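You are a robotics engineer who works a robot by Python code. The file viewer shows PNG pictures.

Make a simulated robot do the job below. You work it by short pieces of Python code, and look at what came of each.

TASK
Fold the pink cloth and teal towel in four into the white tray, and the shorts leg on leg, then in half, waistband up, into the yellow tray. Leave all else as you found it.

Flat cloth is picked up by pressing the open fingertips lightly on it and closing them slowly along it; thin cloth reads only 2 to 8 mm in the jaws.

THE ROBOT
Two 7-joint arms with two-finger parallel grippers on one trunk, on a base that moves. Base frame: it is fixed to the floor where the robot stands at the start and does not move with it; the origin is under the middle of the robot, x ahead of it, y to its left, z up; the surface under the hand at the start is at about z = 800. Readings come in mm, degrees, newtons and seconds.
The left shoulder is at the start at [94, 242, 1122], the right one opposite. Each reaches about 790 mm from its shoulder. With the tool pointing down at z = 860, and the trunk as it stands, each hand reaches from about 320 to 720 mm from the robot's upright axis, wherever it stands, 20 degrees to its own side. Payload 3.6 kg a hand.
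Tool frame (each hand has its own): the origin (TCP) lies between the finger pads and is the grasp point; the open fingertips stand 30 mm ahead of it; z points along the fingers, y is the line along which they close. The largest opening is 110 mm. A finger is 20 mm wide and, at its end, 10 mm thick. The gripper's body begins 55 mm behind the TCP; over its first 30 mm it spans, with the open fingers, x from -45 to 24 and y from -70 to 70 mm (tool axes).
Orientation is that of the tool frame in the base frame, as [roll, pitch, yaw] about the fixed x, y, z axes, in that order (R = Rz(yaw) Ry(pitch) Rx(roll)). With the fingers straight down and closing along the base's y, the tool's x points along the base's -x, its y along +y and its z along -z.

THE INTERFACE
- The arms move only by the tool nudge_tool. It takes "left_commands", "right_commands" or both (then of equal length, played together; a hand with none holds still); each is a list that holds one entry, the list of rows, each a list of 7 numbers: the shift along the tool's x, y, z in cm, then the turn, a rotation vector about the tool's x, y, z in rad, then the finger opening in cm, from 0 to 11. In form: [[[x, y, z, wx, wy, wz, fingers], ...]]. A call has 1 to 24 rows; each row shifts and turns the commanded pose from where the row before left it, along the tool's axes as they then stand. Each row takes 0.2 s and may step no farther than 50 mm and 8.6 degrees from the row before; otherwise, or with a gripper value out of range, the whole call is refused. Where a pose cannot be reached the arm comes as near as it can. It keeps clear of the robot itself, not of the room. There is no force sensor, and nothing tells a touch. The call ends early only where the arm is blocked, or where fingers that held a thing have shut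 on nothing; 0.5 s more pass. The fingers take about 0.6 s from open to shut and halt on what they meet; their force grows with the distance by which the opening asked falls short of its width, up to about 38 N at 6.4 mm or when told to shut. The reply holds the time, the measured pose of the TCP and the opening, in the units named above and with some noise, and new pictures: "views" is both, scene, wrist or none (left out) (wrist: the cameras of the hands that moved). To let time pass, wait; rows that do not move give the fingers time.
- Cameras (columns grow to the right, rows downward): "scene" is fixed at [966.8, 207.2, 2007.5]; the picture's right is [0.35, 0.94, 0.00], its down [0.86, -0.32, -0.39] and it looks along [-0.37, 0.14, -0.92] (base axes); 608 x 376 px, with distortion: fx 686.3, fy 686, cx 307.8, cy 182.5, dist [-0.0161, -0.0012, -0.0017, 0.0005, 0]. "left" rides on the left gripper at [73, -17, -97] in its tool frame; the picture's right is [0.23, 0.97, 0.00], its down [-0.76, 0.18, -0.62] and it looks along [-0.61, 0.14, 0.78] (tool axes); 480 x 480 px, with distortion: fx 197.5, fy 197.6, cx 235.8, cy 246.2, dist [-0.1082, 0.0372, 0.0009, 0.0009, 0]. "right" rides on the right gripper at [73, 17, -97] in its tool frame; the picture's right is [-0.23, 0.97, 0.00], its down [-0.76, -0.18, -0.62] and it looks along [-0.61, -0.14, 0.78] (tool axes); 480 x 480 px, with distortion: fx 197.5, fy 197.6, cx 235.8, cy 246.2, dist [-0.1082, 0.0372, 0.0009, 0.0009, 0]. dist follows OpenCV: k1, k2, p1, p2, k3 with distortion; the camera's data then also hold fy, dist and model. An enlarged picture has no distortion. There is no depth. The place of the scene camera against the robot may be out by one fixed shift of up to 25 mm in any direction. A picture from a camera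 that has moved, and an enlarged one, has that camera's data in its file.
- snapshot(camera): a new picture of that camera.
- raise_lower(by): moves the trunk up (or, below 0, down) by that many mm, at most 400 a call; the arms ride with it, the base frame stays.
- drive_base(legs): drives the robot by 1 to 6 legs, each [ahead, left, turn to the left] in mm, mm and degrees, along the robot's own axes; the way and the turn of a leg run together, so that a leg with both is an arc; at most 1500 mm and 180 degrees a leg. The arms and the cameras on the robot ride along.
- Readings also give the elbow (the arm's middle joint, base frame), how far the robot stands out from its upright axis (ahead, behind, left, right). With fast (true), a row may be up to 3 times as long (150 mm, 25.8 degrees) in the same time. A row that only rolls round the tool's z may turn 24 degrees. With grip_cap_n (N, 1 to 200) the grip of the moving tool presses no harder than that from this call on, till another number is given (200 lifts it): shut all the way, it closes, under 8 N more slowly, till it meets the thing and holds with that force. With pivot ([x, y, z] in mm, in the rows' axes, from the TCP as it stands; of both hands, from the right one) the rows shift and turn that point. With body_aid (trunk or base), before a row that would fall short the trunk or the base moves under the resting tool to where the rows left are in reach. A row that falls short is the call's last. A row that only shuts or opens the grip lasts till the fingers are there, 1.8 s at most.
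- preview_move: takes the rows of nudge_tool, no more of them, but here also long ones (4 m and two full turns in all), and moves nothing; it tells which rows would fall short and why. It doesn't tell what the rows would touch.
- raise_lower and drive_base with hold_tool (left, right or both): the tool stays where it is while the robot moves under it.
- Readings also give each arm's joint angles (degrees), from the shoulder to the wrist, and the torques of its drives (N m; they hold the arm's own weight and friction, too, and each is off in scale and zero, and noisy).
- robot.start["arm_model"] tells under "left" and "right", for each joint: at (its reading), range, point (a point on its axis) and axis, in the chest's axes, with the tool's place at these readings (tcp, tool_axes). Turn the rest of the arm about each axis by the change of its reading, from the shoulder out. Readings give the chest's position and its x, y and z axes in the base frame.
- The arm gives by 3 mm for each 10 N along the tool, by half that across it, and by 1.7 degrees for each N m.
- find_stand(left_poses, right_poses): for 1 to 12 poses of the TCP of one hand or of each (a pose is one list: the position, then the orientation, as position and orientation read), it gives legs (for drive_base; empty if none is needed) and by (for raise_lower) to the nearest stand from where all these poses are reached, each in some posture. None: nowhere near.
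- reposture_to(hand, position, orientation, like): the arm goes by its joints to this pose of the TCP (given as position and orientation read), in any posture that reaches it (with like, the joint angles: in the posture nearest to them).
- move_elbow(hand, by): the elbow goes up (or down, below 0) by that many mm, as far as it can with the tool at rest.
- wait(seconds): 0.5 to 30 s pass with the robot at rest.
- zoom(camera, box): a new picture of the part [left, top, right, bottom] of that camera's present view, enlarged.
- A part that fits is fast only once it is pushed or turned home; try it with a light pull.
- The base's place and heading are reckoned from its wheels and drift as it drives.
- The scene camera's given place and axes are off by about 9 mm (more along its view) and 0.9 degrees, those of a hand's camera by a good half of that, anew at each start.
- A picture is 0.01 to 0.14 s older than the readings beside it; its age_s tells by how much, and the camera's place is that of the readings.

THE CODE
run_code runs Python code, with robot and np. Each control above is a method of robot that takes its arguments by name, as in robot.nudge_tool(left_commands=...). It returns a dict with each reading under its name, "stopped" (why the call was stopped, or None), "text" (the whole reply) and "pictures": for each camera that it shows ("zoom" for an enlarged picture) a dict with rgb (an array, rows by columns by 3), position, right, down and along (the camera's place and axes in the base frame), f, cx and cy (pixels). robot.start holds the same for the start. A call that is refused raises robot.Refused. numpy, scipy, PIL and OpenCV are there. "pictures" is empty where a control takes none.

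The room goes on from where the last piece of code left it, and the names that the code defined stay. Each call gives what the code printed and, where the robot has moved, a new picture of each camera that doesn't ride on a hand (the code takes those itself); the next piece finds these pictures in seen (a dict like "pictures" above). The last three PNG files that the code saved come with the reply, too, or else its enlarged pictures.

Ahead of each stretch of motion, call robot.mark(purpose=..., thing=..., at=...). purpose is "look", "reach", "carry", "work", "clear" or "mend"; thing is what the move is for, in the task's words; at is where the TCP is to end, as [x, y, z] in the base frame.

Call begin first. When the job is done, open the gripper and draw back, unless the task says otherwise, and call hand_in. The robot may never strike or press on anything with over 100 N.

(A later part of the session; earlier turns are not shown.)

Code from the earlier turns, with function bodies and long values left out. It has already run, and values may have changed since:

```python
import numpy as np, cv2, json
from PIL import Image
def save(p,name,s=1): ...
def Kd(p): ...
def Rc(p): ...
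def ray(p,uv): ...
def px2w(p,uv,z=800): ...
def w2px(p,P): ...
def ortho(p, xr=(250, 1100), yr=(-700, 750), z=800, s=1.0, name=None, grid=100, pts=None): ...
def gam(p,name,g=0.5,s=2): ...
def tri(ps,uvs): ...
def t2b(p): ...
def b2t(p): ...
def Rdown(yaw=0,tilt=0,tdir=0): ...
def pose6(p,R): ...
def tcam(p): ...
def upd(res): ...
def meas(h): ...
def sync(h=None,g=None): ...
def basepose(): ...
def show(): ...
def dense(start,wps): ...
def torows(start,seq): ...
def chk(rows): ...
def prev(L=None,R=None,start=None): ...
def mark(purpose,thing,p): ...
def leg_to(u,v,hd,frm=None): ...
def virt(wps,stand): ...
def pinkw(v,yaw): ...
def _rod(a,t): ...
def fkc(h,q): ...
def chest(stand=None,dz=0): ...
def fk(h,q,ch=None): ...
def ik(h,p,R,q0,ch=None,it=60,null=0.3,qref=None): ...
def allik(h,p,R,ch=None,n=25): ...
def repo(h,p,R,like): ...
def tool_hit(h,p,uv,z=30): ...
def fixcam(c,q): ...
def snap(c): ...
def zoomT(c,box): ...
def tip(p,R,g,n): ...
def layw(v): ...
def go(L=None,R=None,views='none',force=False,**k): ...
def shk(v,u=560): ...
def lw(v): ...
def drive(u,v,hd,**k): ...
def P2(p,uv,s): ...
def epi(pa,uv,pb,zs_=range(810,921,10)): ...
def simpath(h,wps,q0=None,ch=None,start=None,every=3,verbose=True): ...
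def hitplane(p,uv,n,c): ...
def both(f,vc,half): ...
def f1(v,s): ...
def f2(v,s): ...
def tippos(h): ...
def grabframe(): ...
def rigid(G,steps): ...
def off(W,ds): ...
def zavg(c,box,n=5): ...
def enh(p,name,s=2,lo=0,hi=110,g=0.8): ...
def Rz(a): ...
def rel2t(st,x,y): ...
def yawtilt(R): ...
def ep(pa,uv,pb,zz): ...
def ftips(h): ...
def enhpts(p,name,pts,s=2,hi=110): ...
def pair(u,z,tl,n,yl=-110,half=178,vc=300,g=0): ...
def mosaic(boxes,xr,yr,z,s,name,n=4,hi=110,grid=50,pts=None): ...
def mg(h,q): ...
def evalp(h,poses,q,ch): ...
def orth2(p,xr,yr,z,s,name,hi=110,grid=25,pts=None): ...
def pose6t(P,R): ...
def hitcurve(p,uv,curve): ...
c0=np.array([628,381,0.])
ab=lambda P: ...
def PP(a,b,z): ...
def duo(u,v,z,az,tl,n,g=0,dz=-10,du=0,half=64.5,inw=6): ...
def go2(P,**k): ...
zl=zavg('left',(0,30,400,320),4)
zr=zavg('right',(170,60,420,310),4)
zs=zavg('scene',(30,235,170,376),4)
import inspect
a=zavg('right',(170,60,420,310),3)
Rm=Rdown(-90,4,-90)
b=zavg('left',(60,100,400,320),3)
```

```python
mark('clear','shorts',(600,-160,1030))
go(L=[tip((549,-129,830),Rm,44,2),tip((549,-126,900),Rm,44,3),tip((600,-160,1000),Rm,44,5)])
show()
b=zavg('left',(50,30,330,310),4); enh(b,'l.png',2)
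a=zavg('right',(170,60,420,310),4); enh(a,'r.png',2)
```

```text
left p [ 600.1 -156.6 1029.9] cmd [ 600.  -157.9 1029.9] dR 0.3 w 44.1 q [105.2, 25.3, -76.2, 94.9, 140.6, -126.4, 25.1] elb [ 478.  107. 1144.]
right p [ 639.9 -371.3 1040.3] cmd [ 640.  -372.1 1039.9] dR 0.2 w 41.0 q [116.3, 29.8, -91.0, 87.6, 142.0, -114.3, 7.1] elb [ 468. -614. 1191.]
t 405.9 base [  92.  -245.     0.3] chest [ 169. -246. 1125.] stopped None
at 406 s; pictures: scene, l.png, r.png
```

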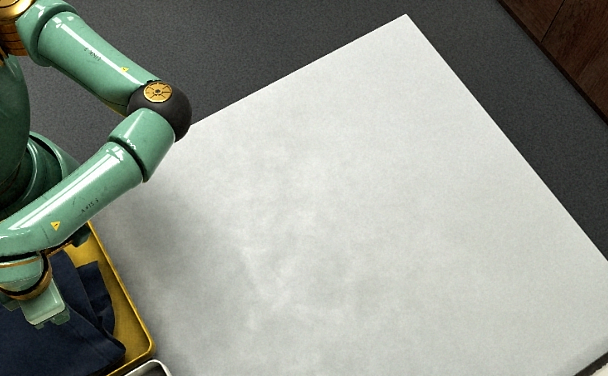

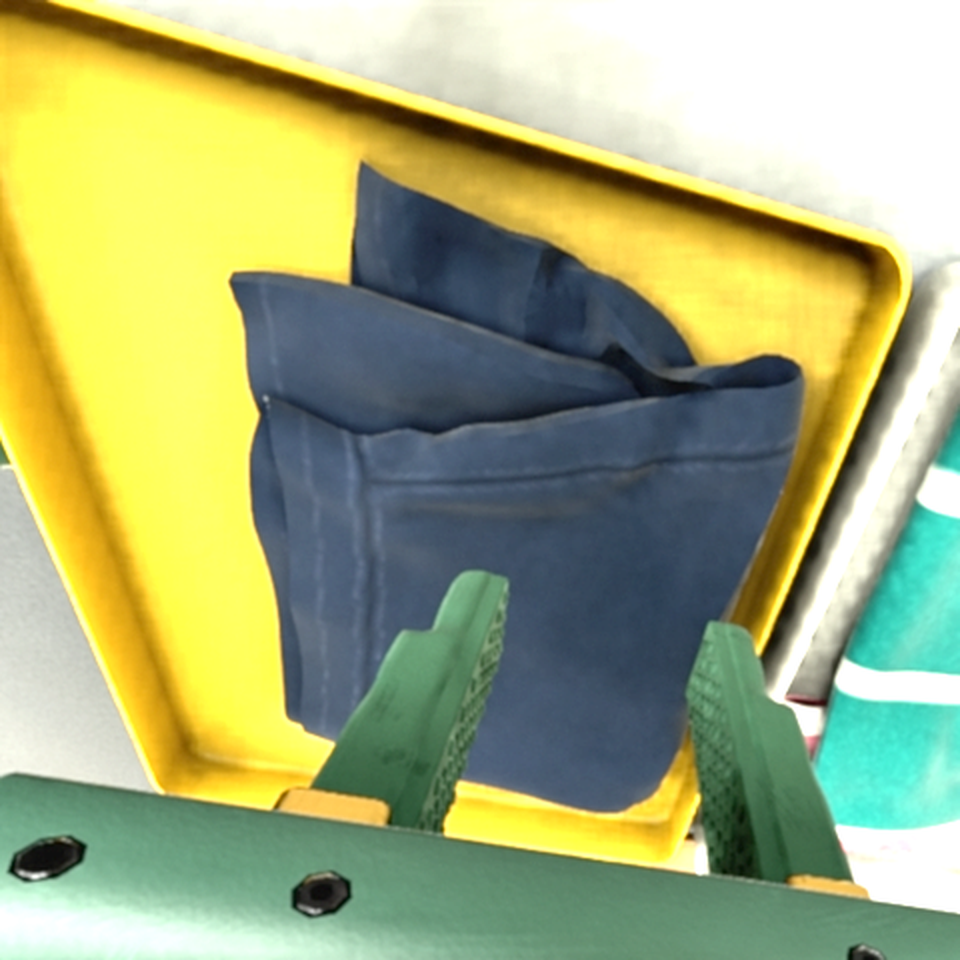

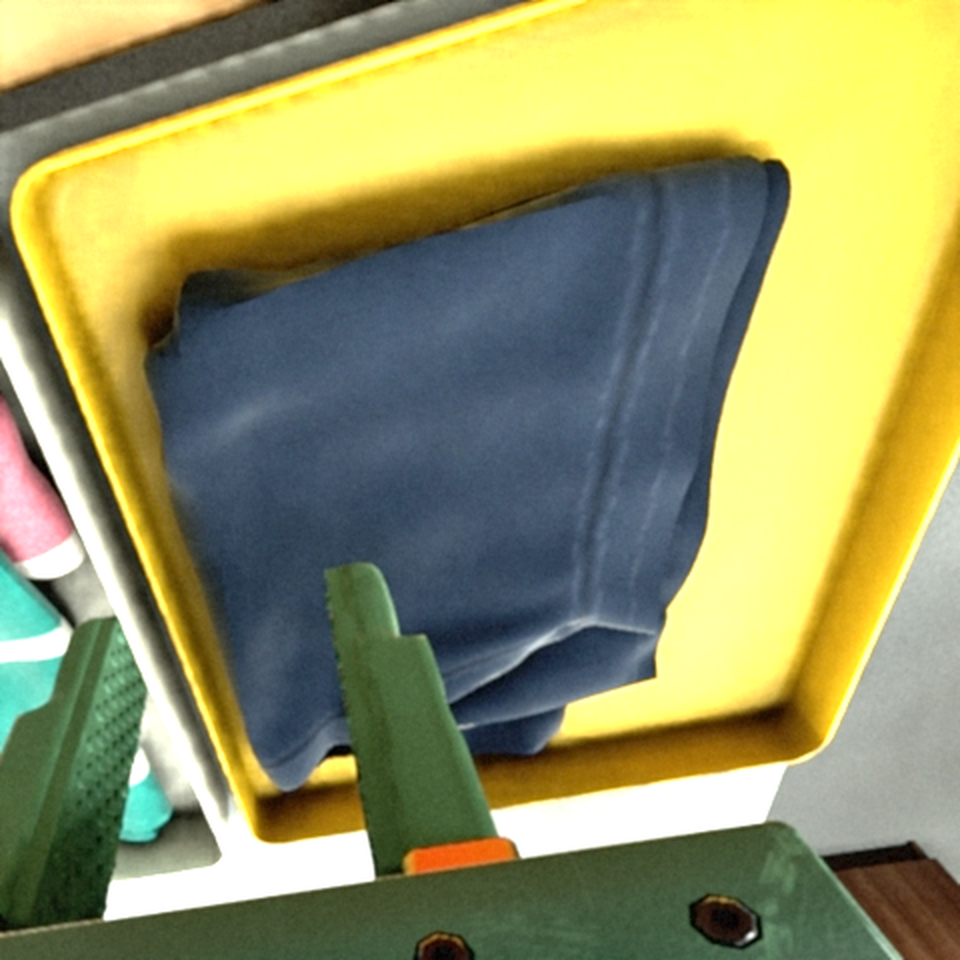

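```python
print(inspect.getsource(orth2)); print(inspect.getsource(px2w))
orth2(b,(340,720),(-460,-60),808,2.4,'ol.png',hi=110,grid=50)
orth2(a,(340,720),(-460,-60),812,2.4,'or.png',hi=110,grid=50)
sc=zavg('scene',(0,190,186,376),5)
orth2(sc,(340,720),(-460,-60),808,2.4,'os.png',hi=90,grid=50)
for nm,px in (('low corner',(362,162)),('inner corner',(232,274)),('waist corner',(266,400)),('waist far',(288,718)),('fold left',(800,375)),('fold right',(625,810))):
    print(nm,px2w(b,px[0]/2,px[1]/2,808).round())
```

```text
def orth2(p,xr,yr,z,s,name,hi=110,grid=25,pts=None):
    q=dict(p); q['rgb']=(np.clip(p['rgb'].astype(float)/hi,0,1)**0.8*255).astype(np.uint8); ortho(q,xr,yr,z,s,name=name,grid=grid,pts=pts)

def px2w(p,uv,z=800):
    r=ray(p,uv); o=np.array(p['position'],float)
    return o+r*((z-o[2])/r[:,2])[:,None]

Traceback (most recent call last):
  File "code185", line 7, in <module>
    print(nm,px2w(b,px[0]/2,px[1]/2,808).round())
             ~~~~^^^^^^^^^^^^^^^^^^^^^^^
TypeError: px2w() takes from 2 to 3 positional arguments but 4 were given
at 406 s; pictures: ol.png, or.png, os.png
```

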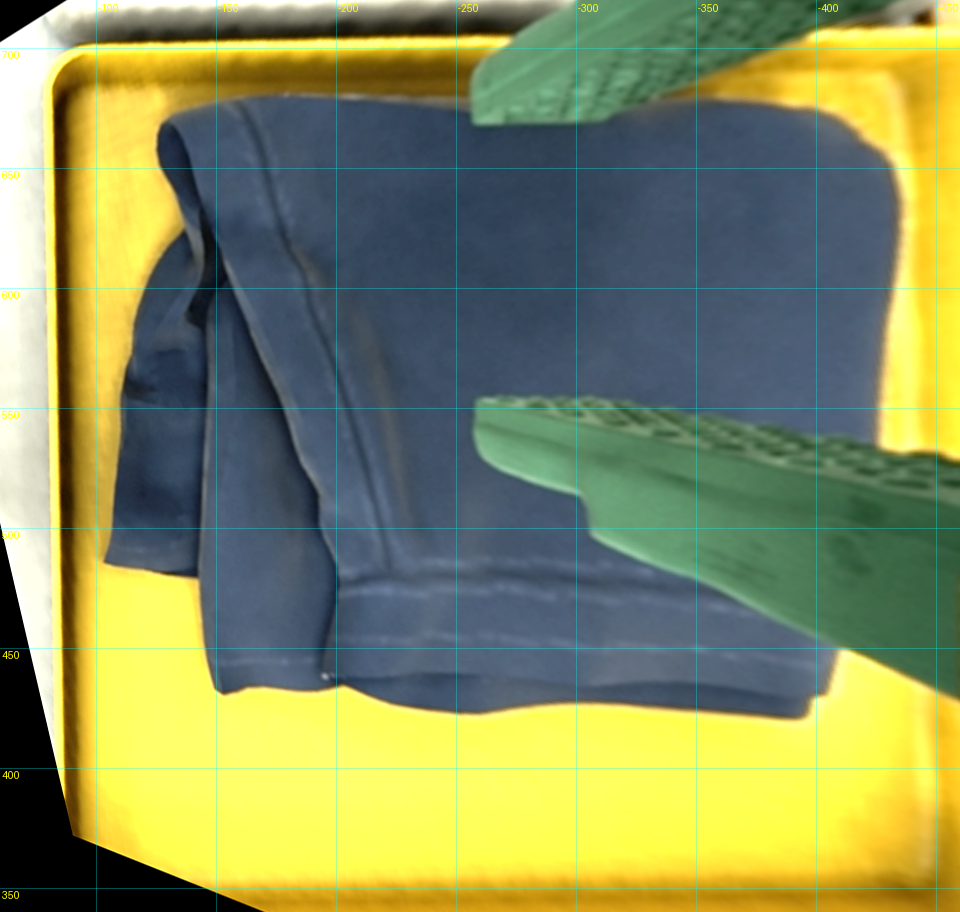

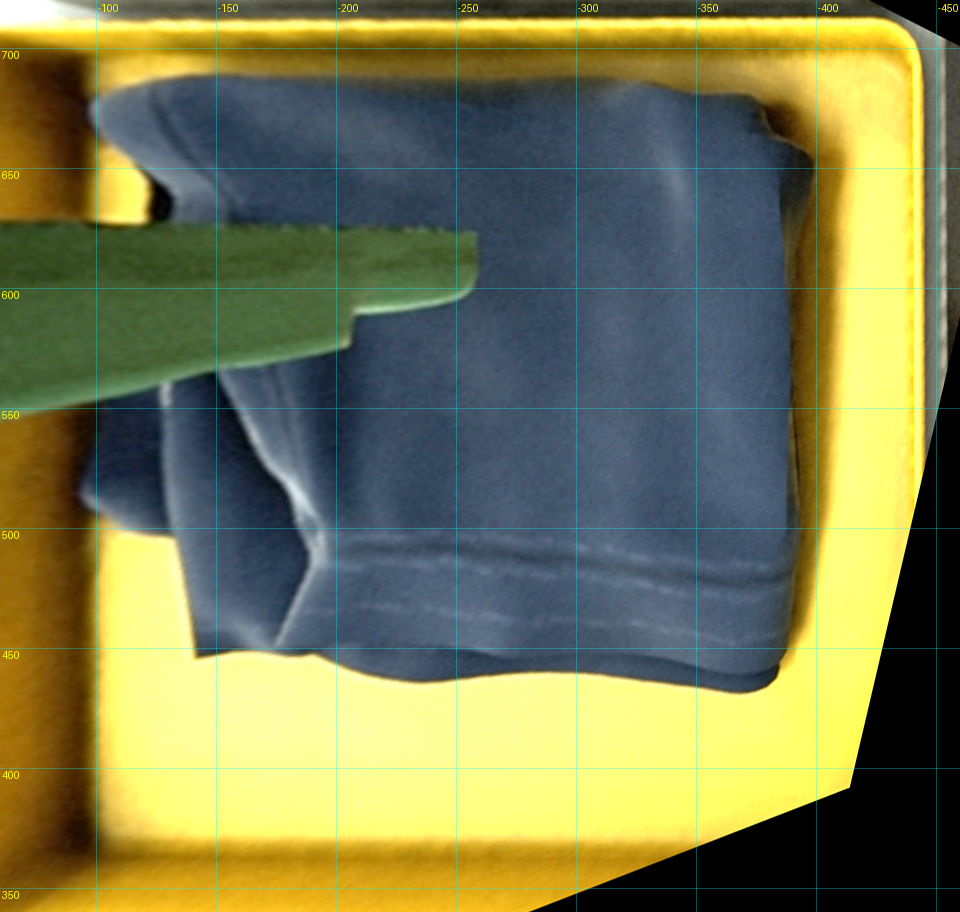

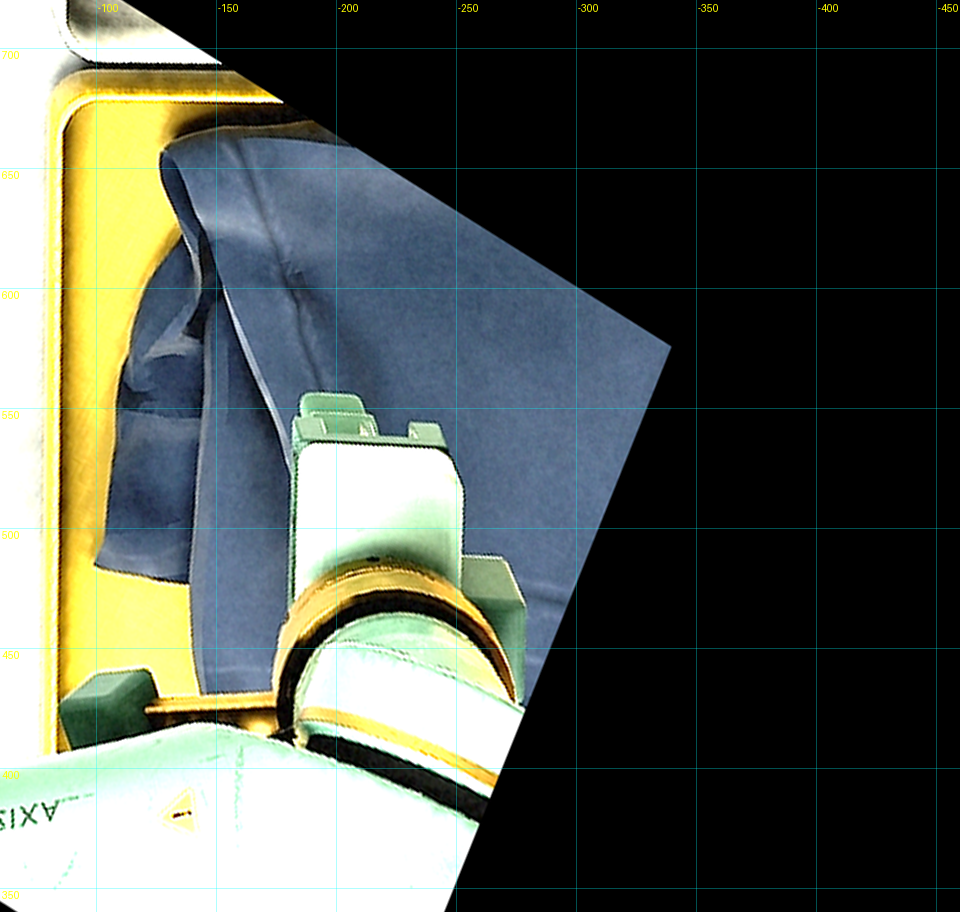

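```python
c0=P2(sc0:=snap('scene'),np.array([[590,-135,810]]))
print(c0)
x,y=np.ravel(c0)[:2]
s1=zavg('scene',(int(x-40),int(min(y-45,376-90)),int(x+50),int(min(y+45,376))),8); enh(s1,'s1.png',1.6,hi=80)
l0=snap('left'); c1=np.ravel(P2(l0,np.array([[590,-135,810]]))); print(c1)
l1=zavg('left',(int(c1[0]-65),int(c1[1]-55),int(c1[0]+65),int(c1[1]+55)),8); enh(l1,'l1.png',2,hi=80)
```

```text
Traceback (most recent call last):
  File "code186", line 1, in <module>
    c0=P2(sc0:=snap('scene'),np.array([[590,-135,810]]))
TypeError: P2() missing 1 required positional argument: 's'
at 406 s; pictures: none, as the robot has not moved
```

```python
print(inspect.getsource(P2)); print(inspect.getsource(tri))
sc0=snap('scene'); c0=np.ravel(P2(sc0,np.array([[590,-135,810]]),1)); print(c0)
x,y=c0[:2]
s1=zavg('scene',(int(x-45),int(min(y-45,376-90)),int(x+45),int(min(y+45,376))),8); enh(s1,'s1.png',1.6,hi=80)
l0=snap('left'); c1=np.ravel(P2(l0,np.array([[590,-135,810]]),1)); print(c1)
l1=zavg('left',(int(c1[0]-60),int(c1[1]-60),int(c1[0]+60),int(c1[1]+60)),8); enh(l1,'l1.png',2,hi=80)
```

```text
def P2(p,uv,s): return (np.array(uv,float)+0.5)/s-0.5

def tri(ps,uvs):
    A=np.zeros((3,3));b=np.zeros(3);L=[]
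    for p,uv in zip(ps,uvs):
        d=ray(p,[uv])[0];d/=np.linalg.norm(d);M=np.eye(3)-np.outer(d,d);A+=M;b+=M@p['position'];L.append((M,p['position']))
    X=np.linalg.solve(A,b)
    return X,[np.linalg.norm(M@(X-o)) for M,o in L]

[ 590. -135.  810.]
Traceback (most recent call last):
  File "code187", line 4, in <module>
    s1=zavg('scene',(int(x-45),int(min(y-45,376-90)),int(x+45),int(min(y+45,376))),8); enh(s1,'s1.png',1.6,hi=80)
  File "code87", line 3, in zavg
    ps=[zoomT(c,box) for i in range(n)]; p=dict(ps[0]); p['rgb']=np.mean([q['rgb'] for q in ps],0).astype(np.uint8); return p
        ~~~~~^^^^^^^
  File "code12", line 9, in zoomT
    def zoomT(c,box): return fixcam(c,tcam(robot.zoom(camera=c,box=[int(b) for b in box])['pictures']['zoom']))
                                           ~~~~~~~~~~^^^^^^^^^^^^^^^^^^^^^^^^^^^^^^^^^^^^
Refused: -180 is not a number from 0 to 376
at 406 s; pictures: none, as the robot has not moved
```

```python
def w2p(p,X):
    d=np.array(X,float)-np.array(p['position'],float)
    z=d@np.array(p['along']); return np.array([p['cx']+p['f']*(d@np.array(p['right']))/z,p['cy']+p['f']*(d@np.array(p['down']))/z])
x,y=w2p(sc0,(590,-135,810)); print(x,y)
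s1=zavg('scene',(int(x-45),int(min(y-45,376-90)),int(x+45),int(min(y+45,376))),8); enh(s1,'s1.png',1.6,hi=80)
l0=snap('left'); c1=w2p(l0,(590,-135,810)); print(c1)
l1=zavg('left',(int(c1[0]-60),int(c1[1]-60),int(c1[0]+60),int(c1[1]+60)),8); enh(l1,'l1.png',2,hi=80)
```

```text
103.7258447492878 320.1618750960264
[229.76338213 118.09877705]
at 406 s; pictures: s1.png, l1.png
```

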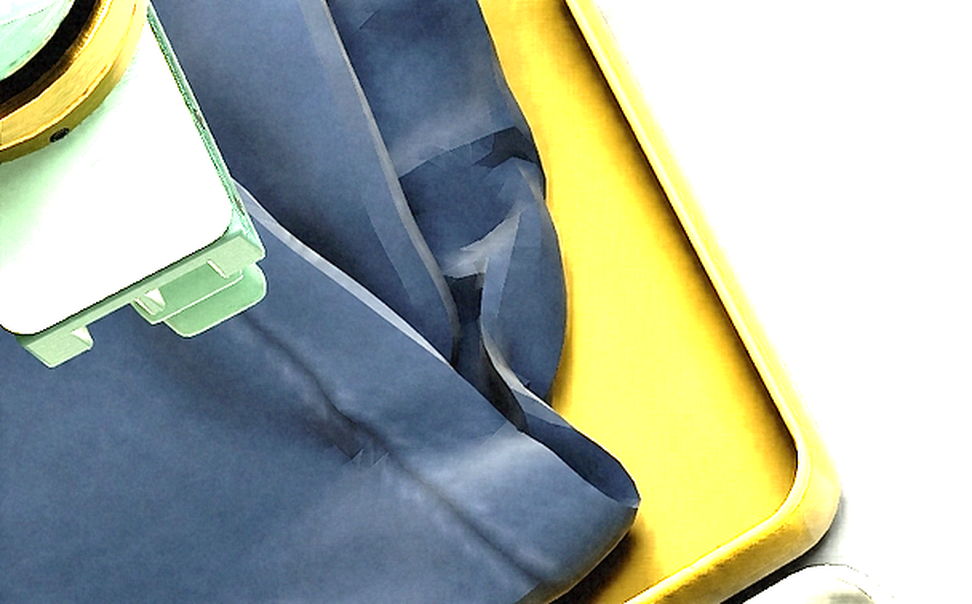

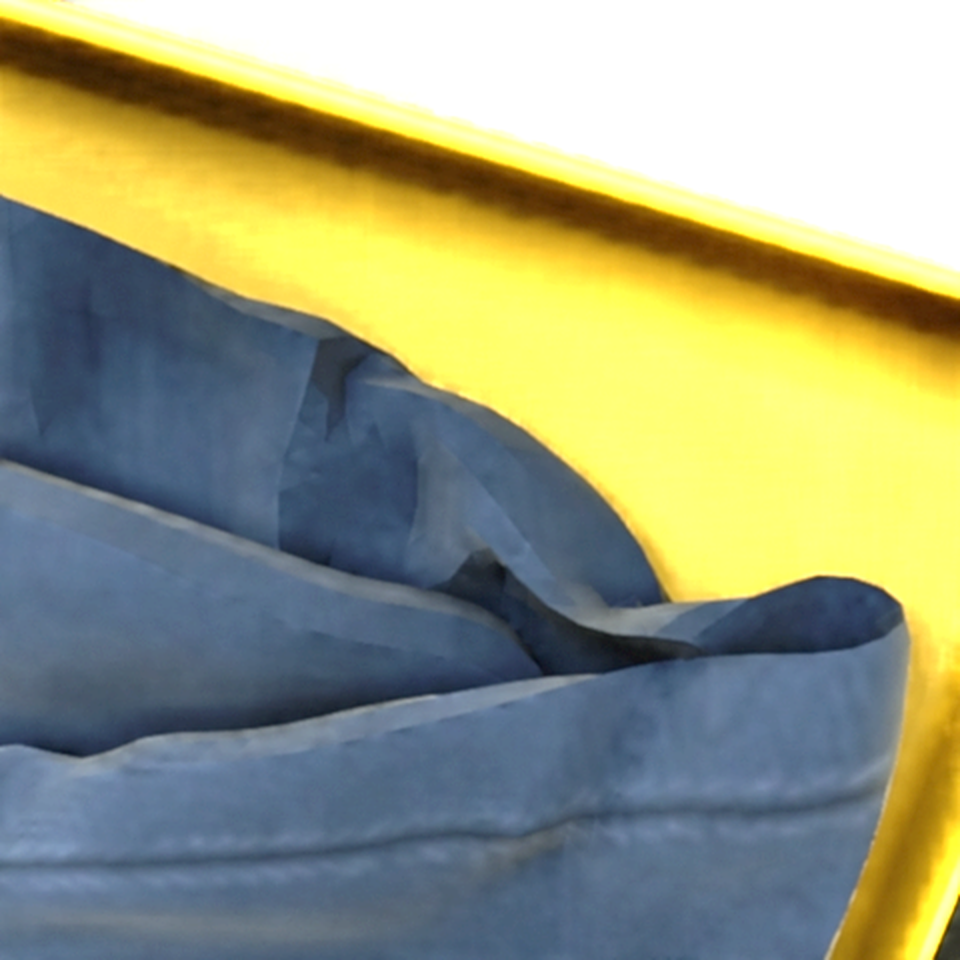

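```python
mark('mend','shorts',(510,-119,833))
go(L=[tip((520,-124,880),Rm,34,6),tip((510,-121,822),Rm,32,3)])
show()
b=zavg('left',(60,100,400,320),3); enh(b,'l.png',2)
```

```text
left p [ 508.5 -118.2  851.6] cmd [ 510.  -118.9  851.9] dR 0.2 w 31.2 q [78.1, 38.6, -78.6, 120.8, 109.5, -112.6, 25.6] elb [ 425.  172. 1021.]
right p [ 639.9 -371.4 1040.4] cmd [ 640.  -372.1 1039.9] dR 0.2 w 41.0 q [116.3, 29.8, -90.9, 87.6, 141.9, -114.3, 7.1] elb [ 468. -614. 1191.]
t 408.2 base [  92.  -245.     0.3] chest [ 169. -246. 1125.] stopped None
at 408 s; pictures: scene, l.png
```

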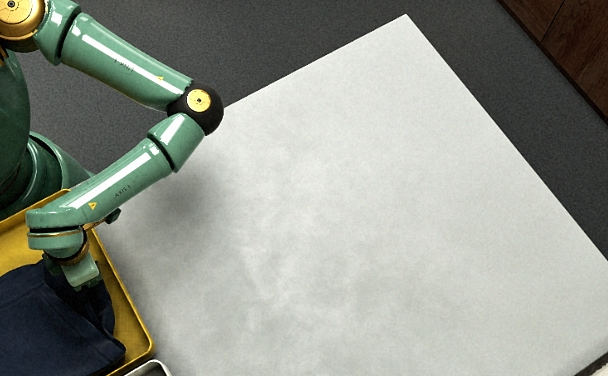

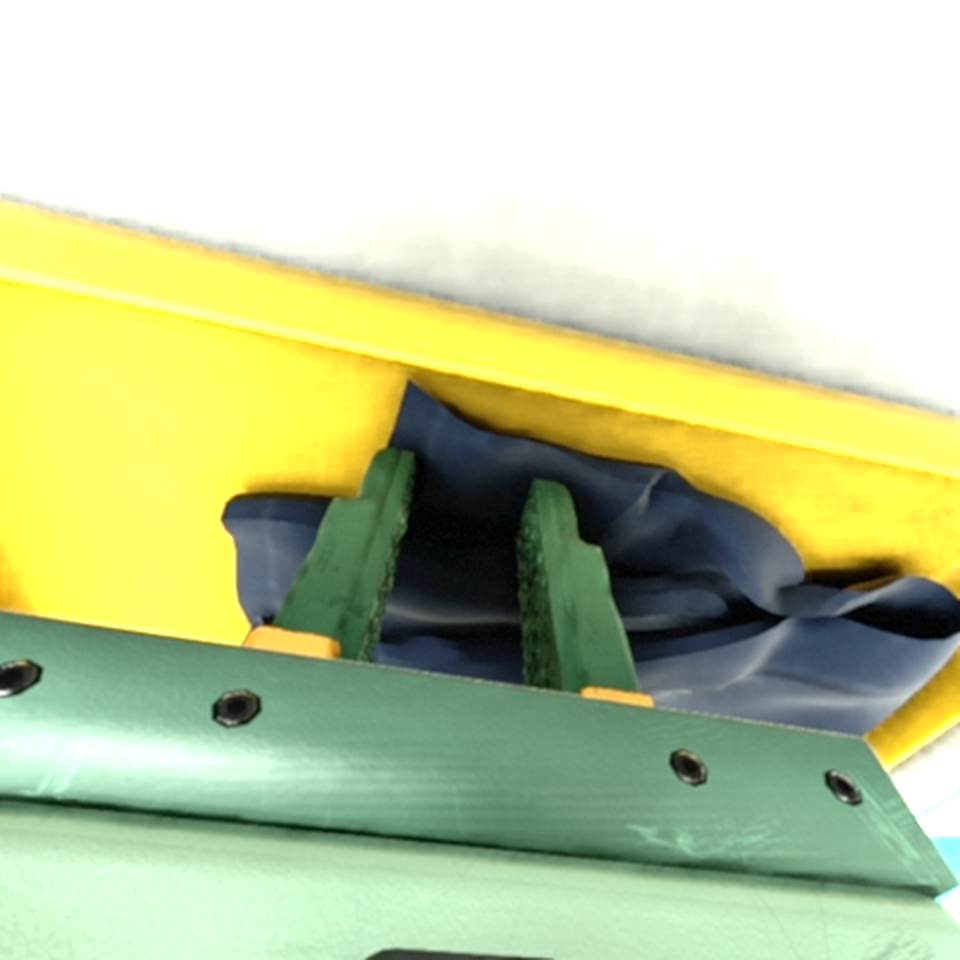

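```python
go(L=[tip((513,-121,802.5),Rm,32,3)])
show()
b=zavg('left',(60,100,400,320),3); enh(b,'l0.png',1)
go(L=[tip((513,-121,802.5),Rm,12,4),tip((513,-121,802.5),Rm,0,3)])
show()
b=zavg('left',(60,100,400,320),3); enh(b,'l.png',2)
```

```text
left p [ 511.6 -117.8  835.7] cmd [ 513.  -118.9  832.4] dR 0.1 w 31.2 q [74.4, 38.1, -77.4, 118.9, 106.4, -112.4, 23.5] elb [ 419.  168. 1007.]
right p [ 639.  -371.5 1041. ] cmd [ 640.  -372.1 1039.9] dR 0.2 w 41.0 q [116.0, 29.8, -91.0, 87.5, 141.7, -114.2, 7.0] elb [ 467. -613. 1192.]
t 409.1 base [  92.  -245.     0.3] chest [ 167. -246. 1126.] stopped None
left p [ 512.2 -118.1  835.6] cmd [ 513.  -118.9  832.4] dR 0.3 w 3.8 q [74.4, 38.1, -77.3, 118.6, 106.7, -112.2, 23.1] elb [ 419.  168. 1007.]
right p [ 639.2 -371.6 1040.8] cmd [ 640.  -372.1 1039.9] dR 0.2 w 41.0 q [116.1, 29.8, -91.0, 87.5, 141.8, -114.2, 7.0] elb [ 467. -613. 1192.]
t 411.7 base [  92.  -245.     0.3] chest [ 168. -246. 1126.] stopped None
at 412 s; pictures: scene, l0.png, l.png
```

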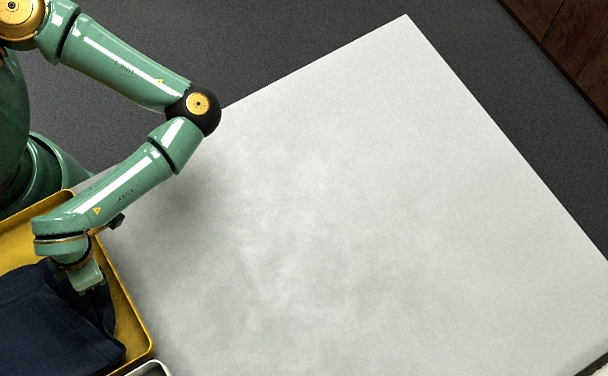

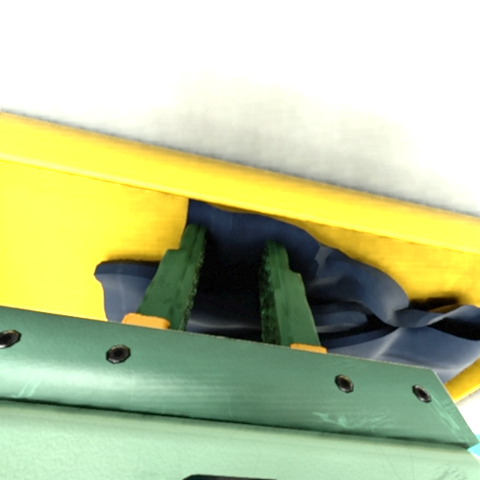

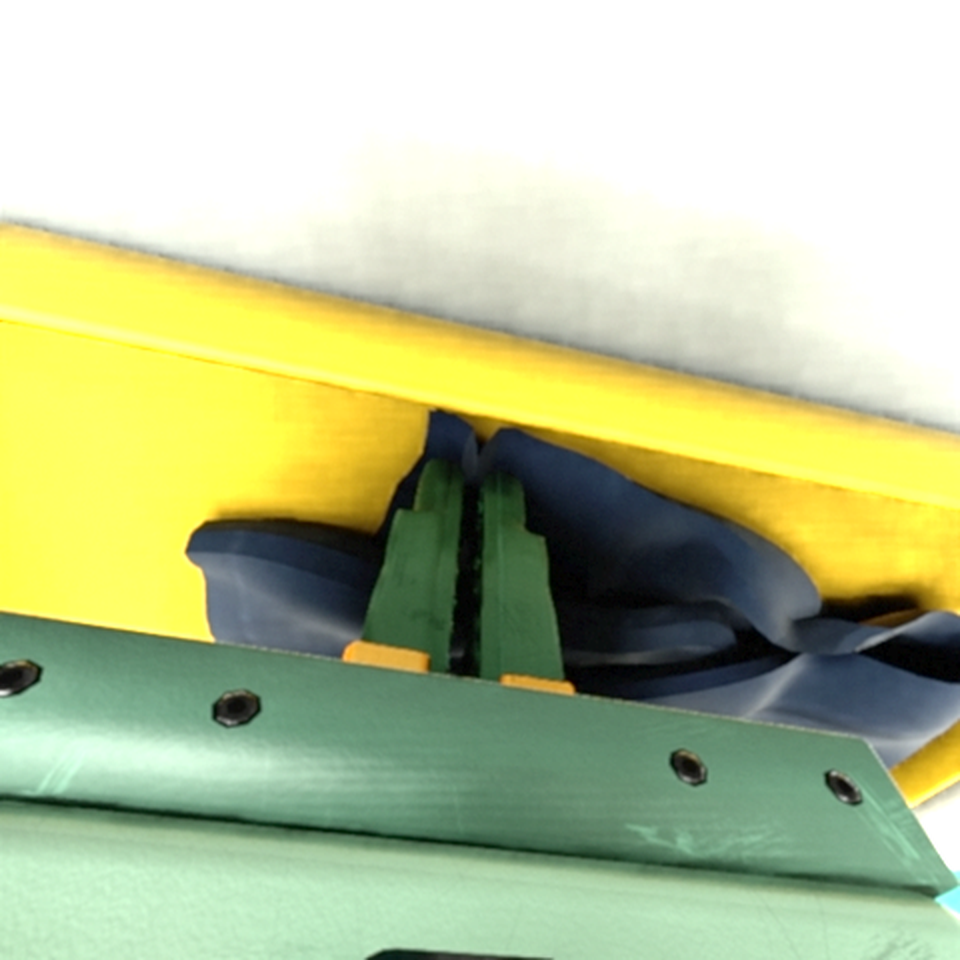

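```python
mark('mend','shorts',(478,-124,842))
go(L=[tip((511,-121,811),Rm,0,2),tip((480,-126,812),Rm,0,5)])
show()
b=zavg('left',(90,100,450,340),3); enh(b,'l.png',2)
a2=zavg('right',(170,60,420,310),3); orth2(a2,(340,720),(-460,-60),812,2.0,'or.png',hi=110,grid=50)
sc=zavg('scene',(0,190,186,376),5); orth2(sc,(340,720),(-460,-60),808,2.4,'os.png',hi=90,grid=50)
```

```text
left p [ 479.  -122.4  841.5] cmd [ 480.  -123.9  841.9] dR 0.2 w 3.8 q [75.4, 39.1, -79.8, 125.9, 106.9, -112.7, 30.1] elb [ 418.  173. 1011.]
right p [ 639.8 -371.2 1040.6] cmd [ 640.  -372.1 1039.9] dR 0.2 w 41.0 q [116.1, 29.8, -91.0, 87.5, 141.8, -114.2, 7.0] elb [ 467. -613. 1192.]
t 413.5 base [  92.  -245.     0.3] chest [ 169. -246. 1126.] stopped None
at 414 s; pictures: scene, l.png, or.png, os.png
```

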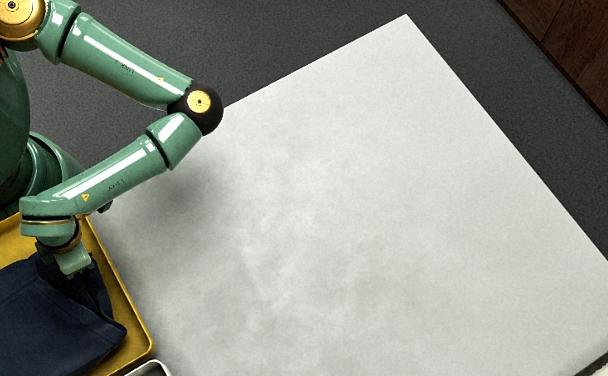

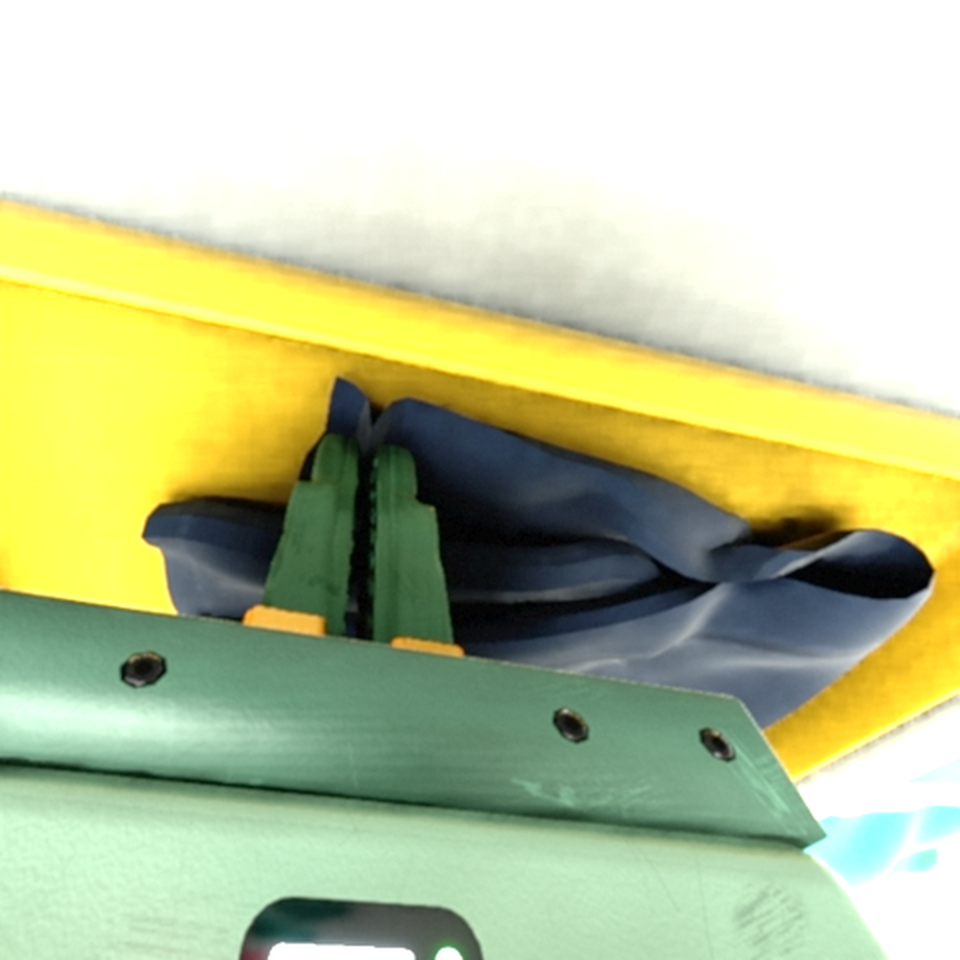

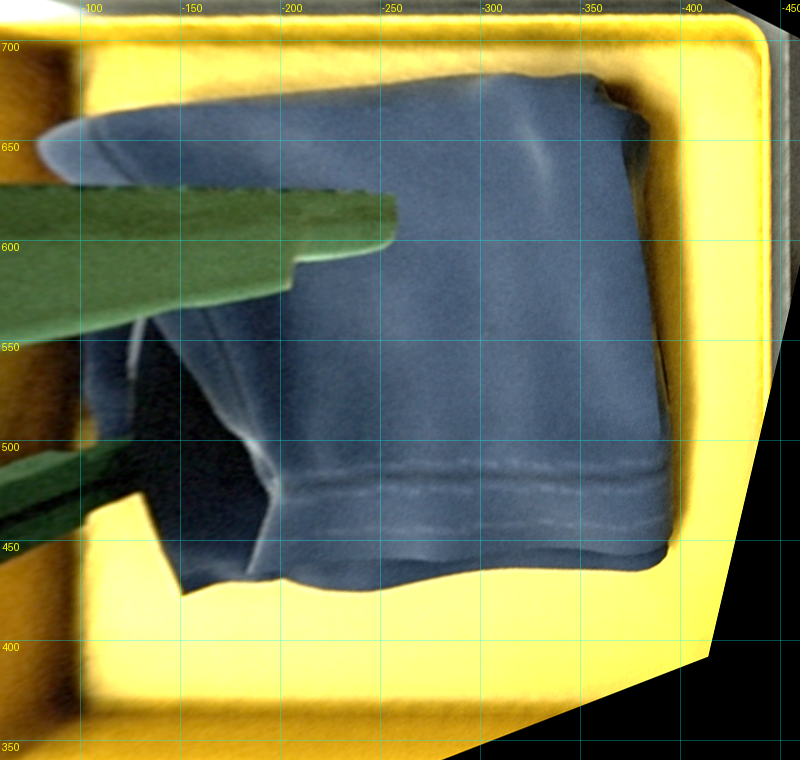

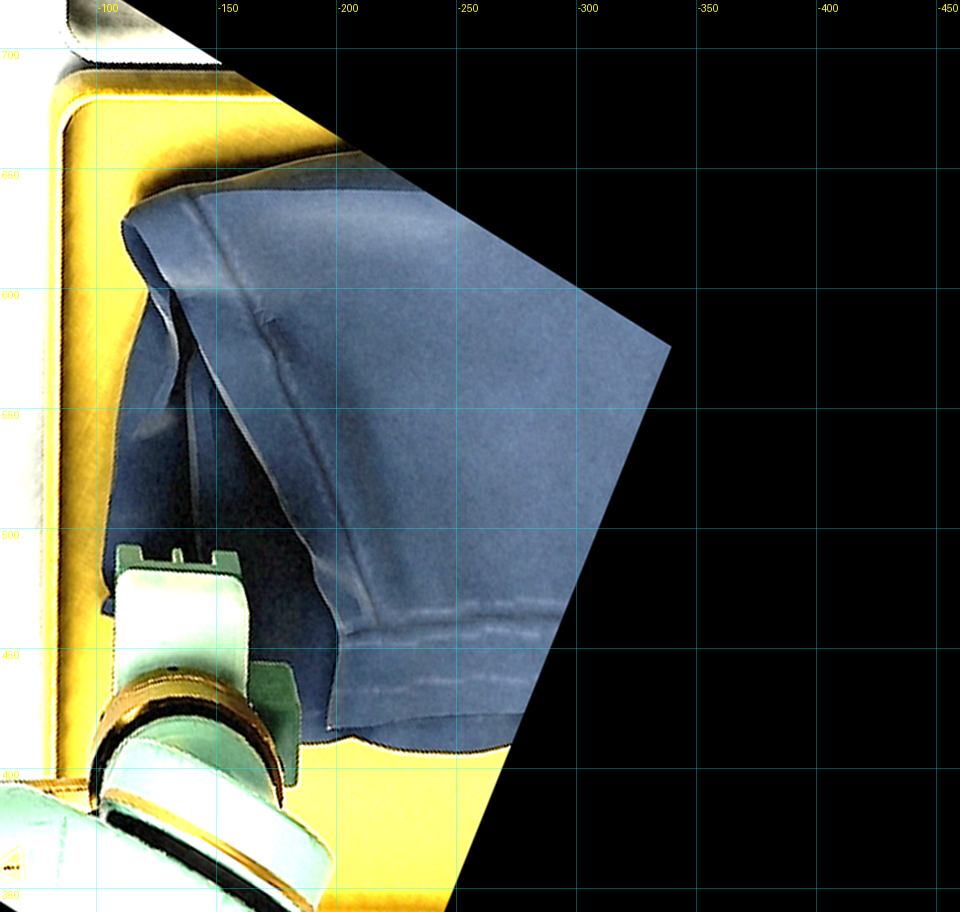

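```python
mark('clear','shorts',(463,-129,837))
go(L=[tip((480,-131,807.5),Rm,0,2),tip((473,-131,807.5),Rm,16,2),tip((462,-131,807.5),Rm,38,3)])
show()
b=zavg('left',(60,100,420,340),3); enh(b,'l.png',2)
```

```text
left p [ 461.7 -127.9  837.7] cmd [ 462.  -128.9  837.4] dR 0.2 w 38.0 q [74.8, 38.8, -81.3, 129.0, 105.0, -112.5, 33.5] elb [ 418.  172. 1007.]
right p [ 639.9 -371.2 1040.5] cmd [ 640.  -372.1 1039.9] dR 0.2 w 41.0 q [116.1, 29.8, -91.0, 87.5, 141.8, -114.2, 7.0] elb [ 467. -613. 1192.]
t 415.4 base [  92.  -245.     0.3] chest [ 169. -246. 1126.] stopped None
at 415 s; pictures: scene, l.png
```

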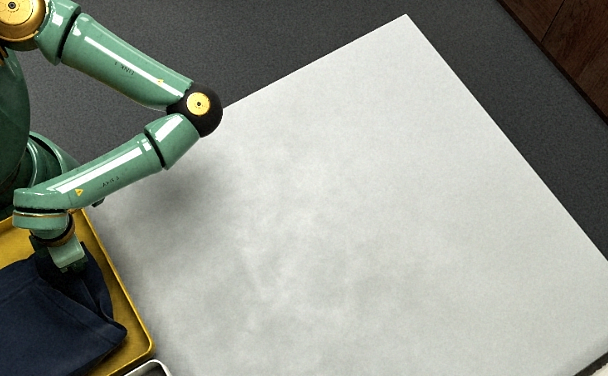

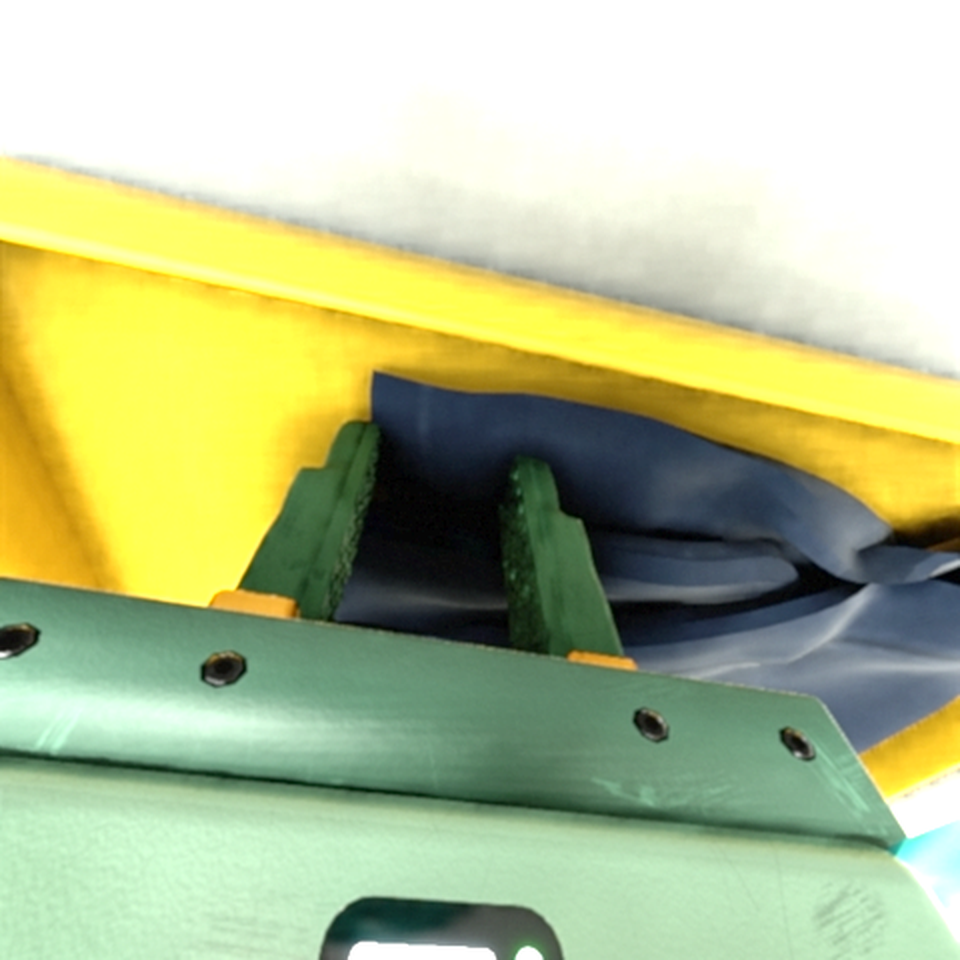

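```python
mark('clear','shorts',(600,-168,1050))
go(L=[tip((462,-128,832),Rm,38,2),tip((475,-126,905),Rm,50,3),tip((600,-170,1020),Rm,80,6)])
show()
b=zavg('left',(50,30,330,310),4); enh(b,'l.png',2)
orth2(b,(340,720),(-460,-60),808,2.4,'ol.png',hi=110,grid=50)
a=zavg('right',(170,60,420,310),4); orth2(a,(340,720),(-460,-60),812,2.4,'or.png',hi=110,grid=50)
```

```text
left p [ 599.6 -166.  1049.8] cmd [ 600.  -167.9 1049.9] dR 0.6 w 79.8 q [107.9, 23.4, -76.2, 92.6, 143.9, -127.9, 26.1] elb [ 480.   97. 1159.]
right p [ 639.9 -371.1 1040.4] cmd [ 640.  -372.1 1039.9] dR 0.3 w 41.0 q [116.3, 29.8, -91.0, 87.6, 141.9, -114.3, 7.1] elb [ 468. -614. 1191.]
t 418.1 base [  92.  -245.     0.3] chest [ 169. -246. 1125.] stopped None
at 418 s; pictures: scene, l.png, ol.png, or.png
```

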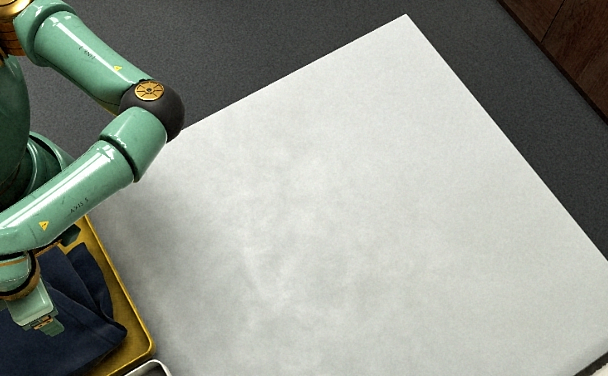

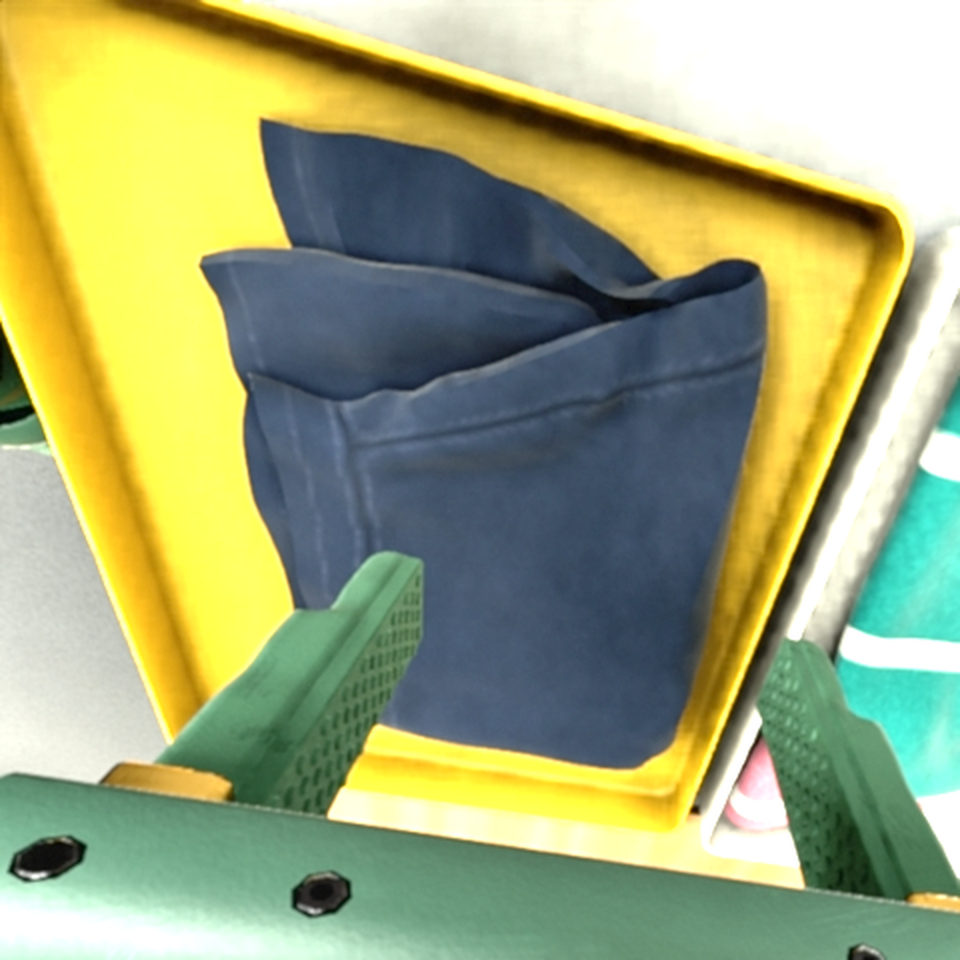

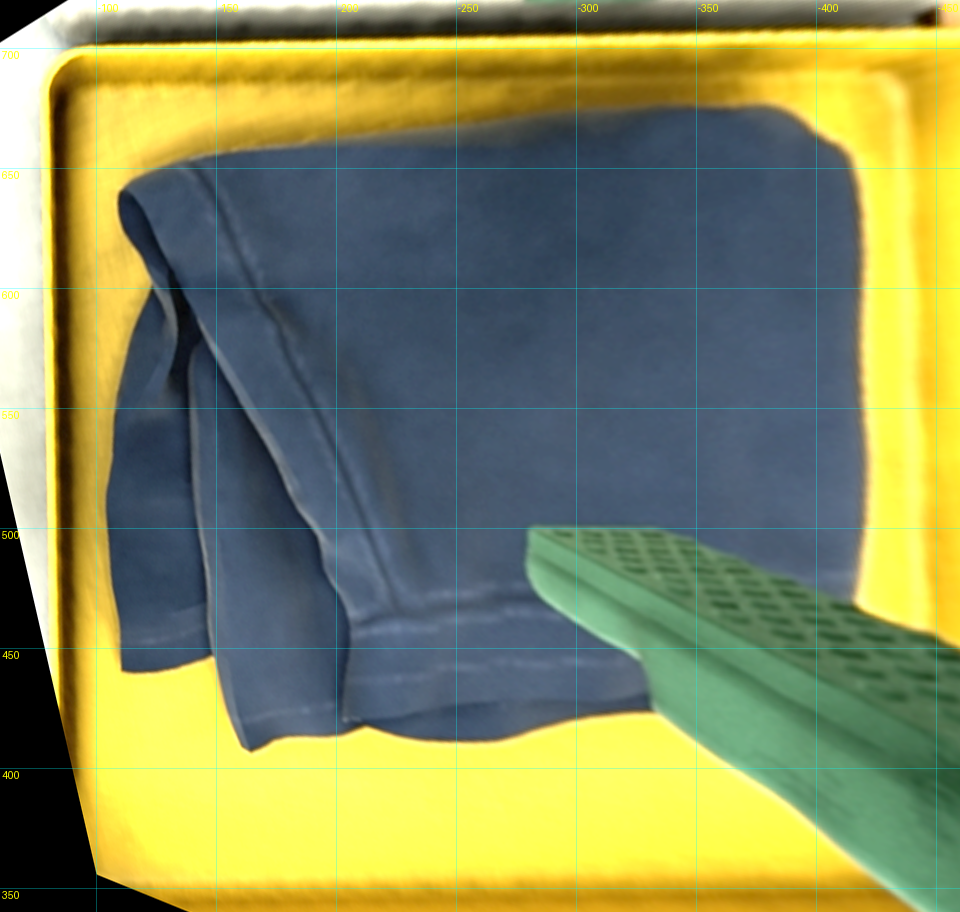

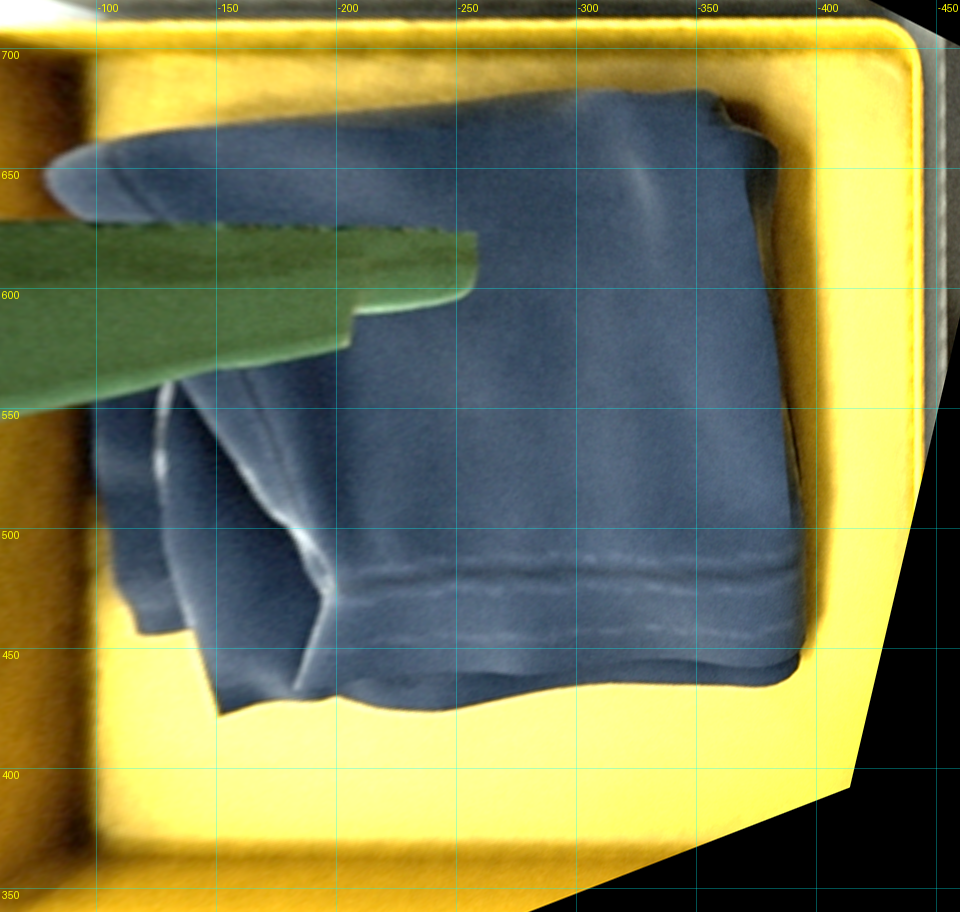

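```python
r=zavg('right',(0,0,480,480),3); Image.fromarray(r['rgb']).resize((960,960),Image.LANCZOS).save('r.png')
l=zavg('left',(0,0,480,480),3); Image.fromarray(l['rgb']).resize((960,960),Image.LANCZOS).save('l.png')
r2=zavg('right',(0,120,260,380),3); Image.fromarray(r2['rgb']).resize((960,960),Image.LANCZOS).save('r2.png')
```

```text
at 418 s; pictures: r.png, l.png, r2.png
```

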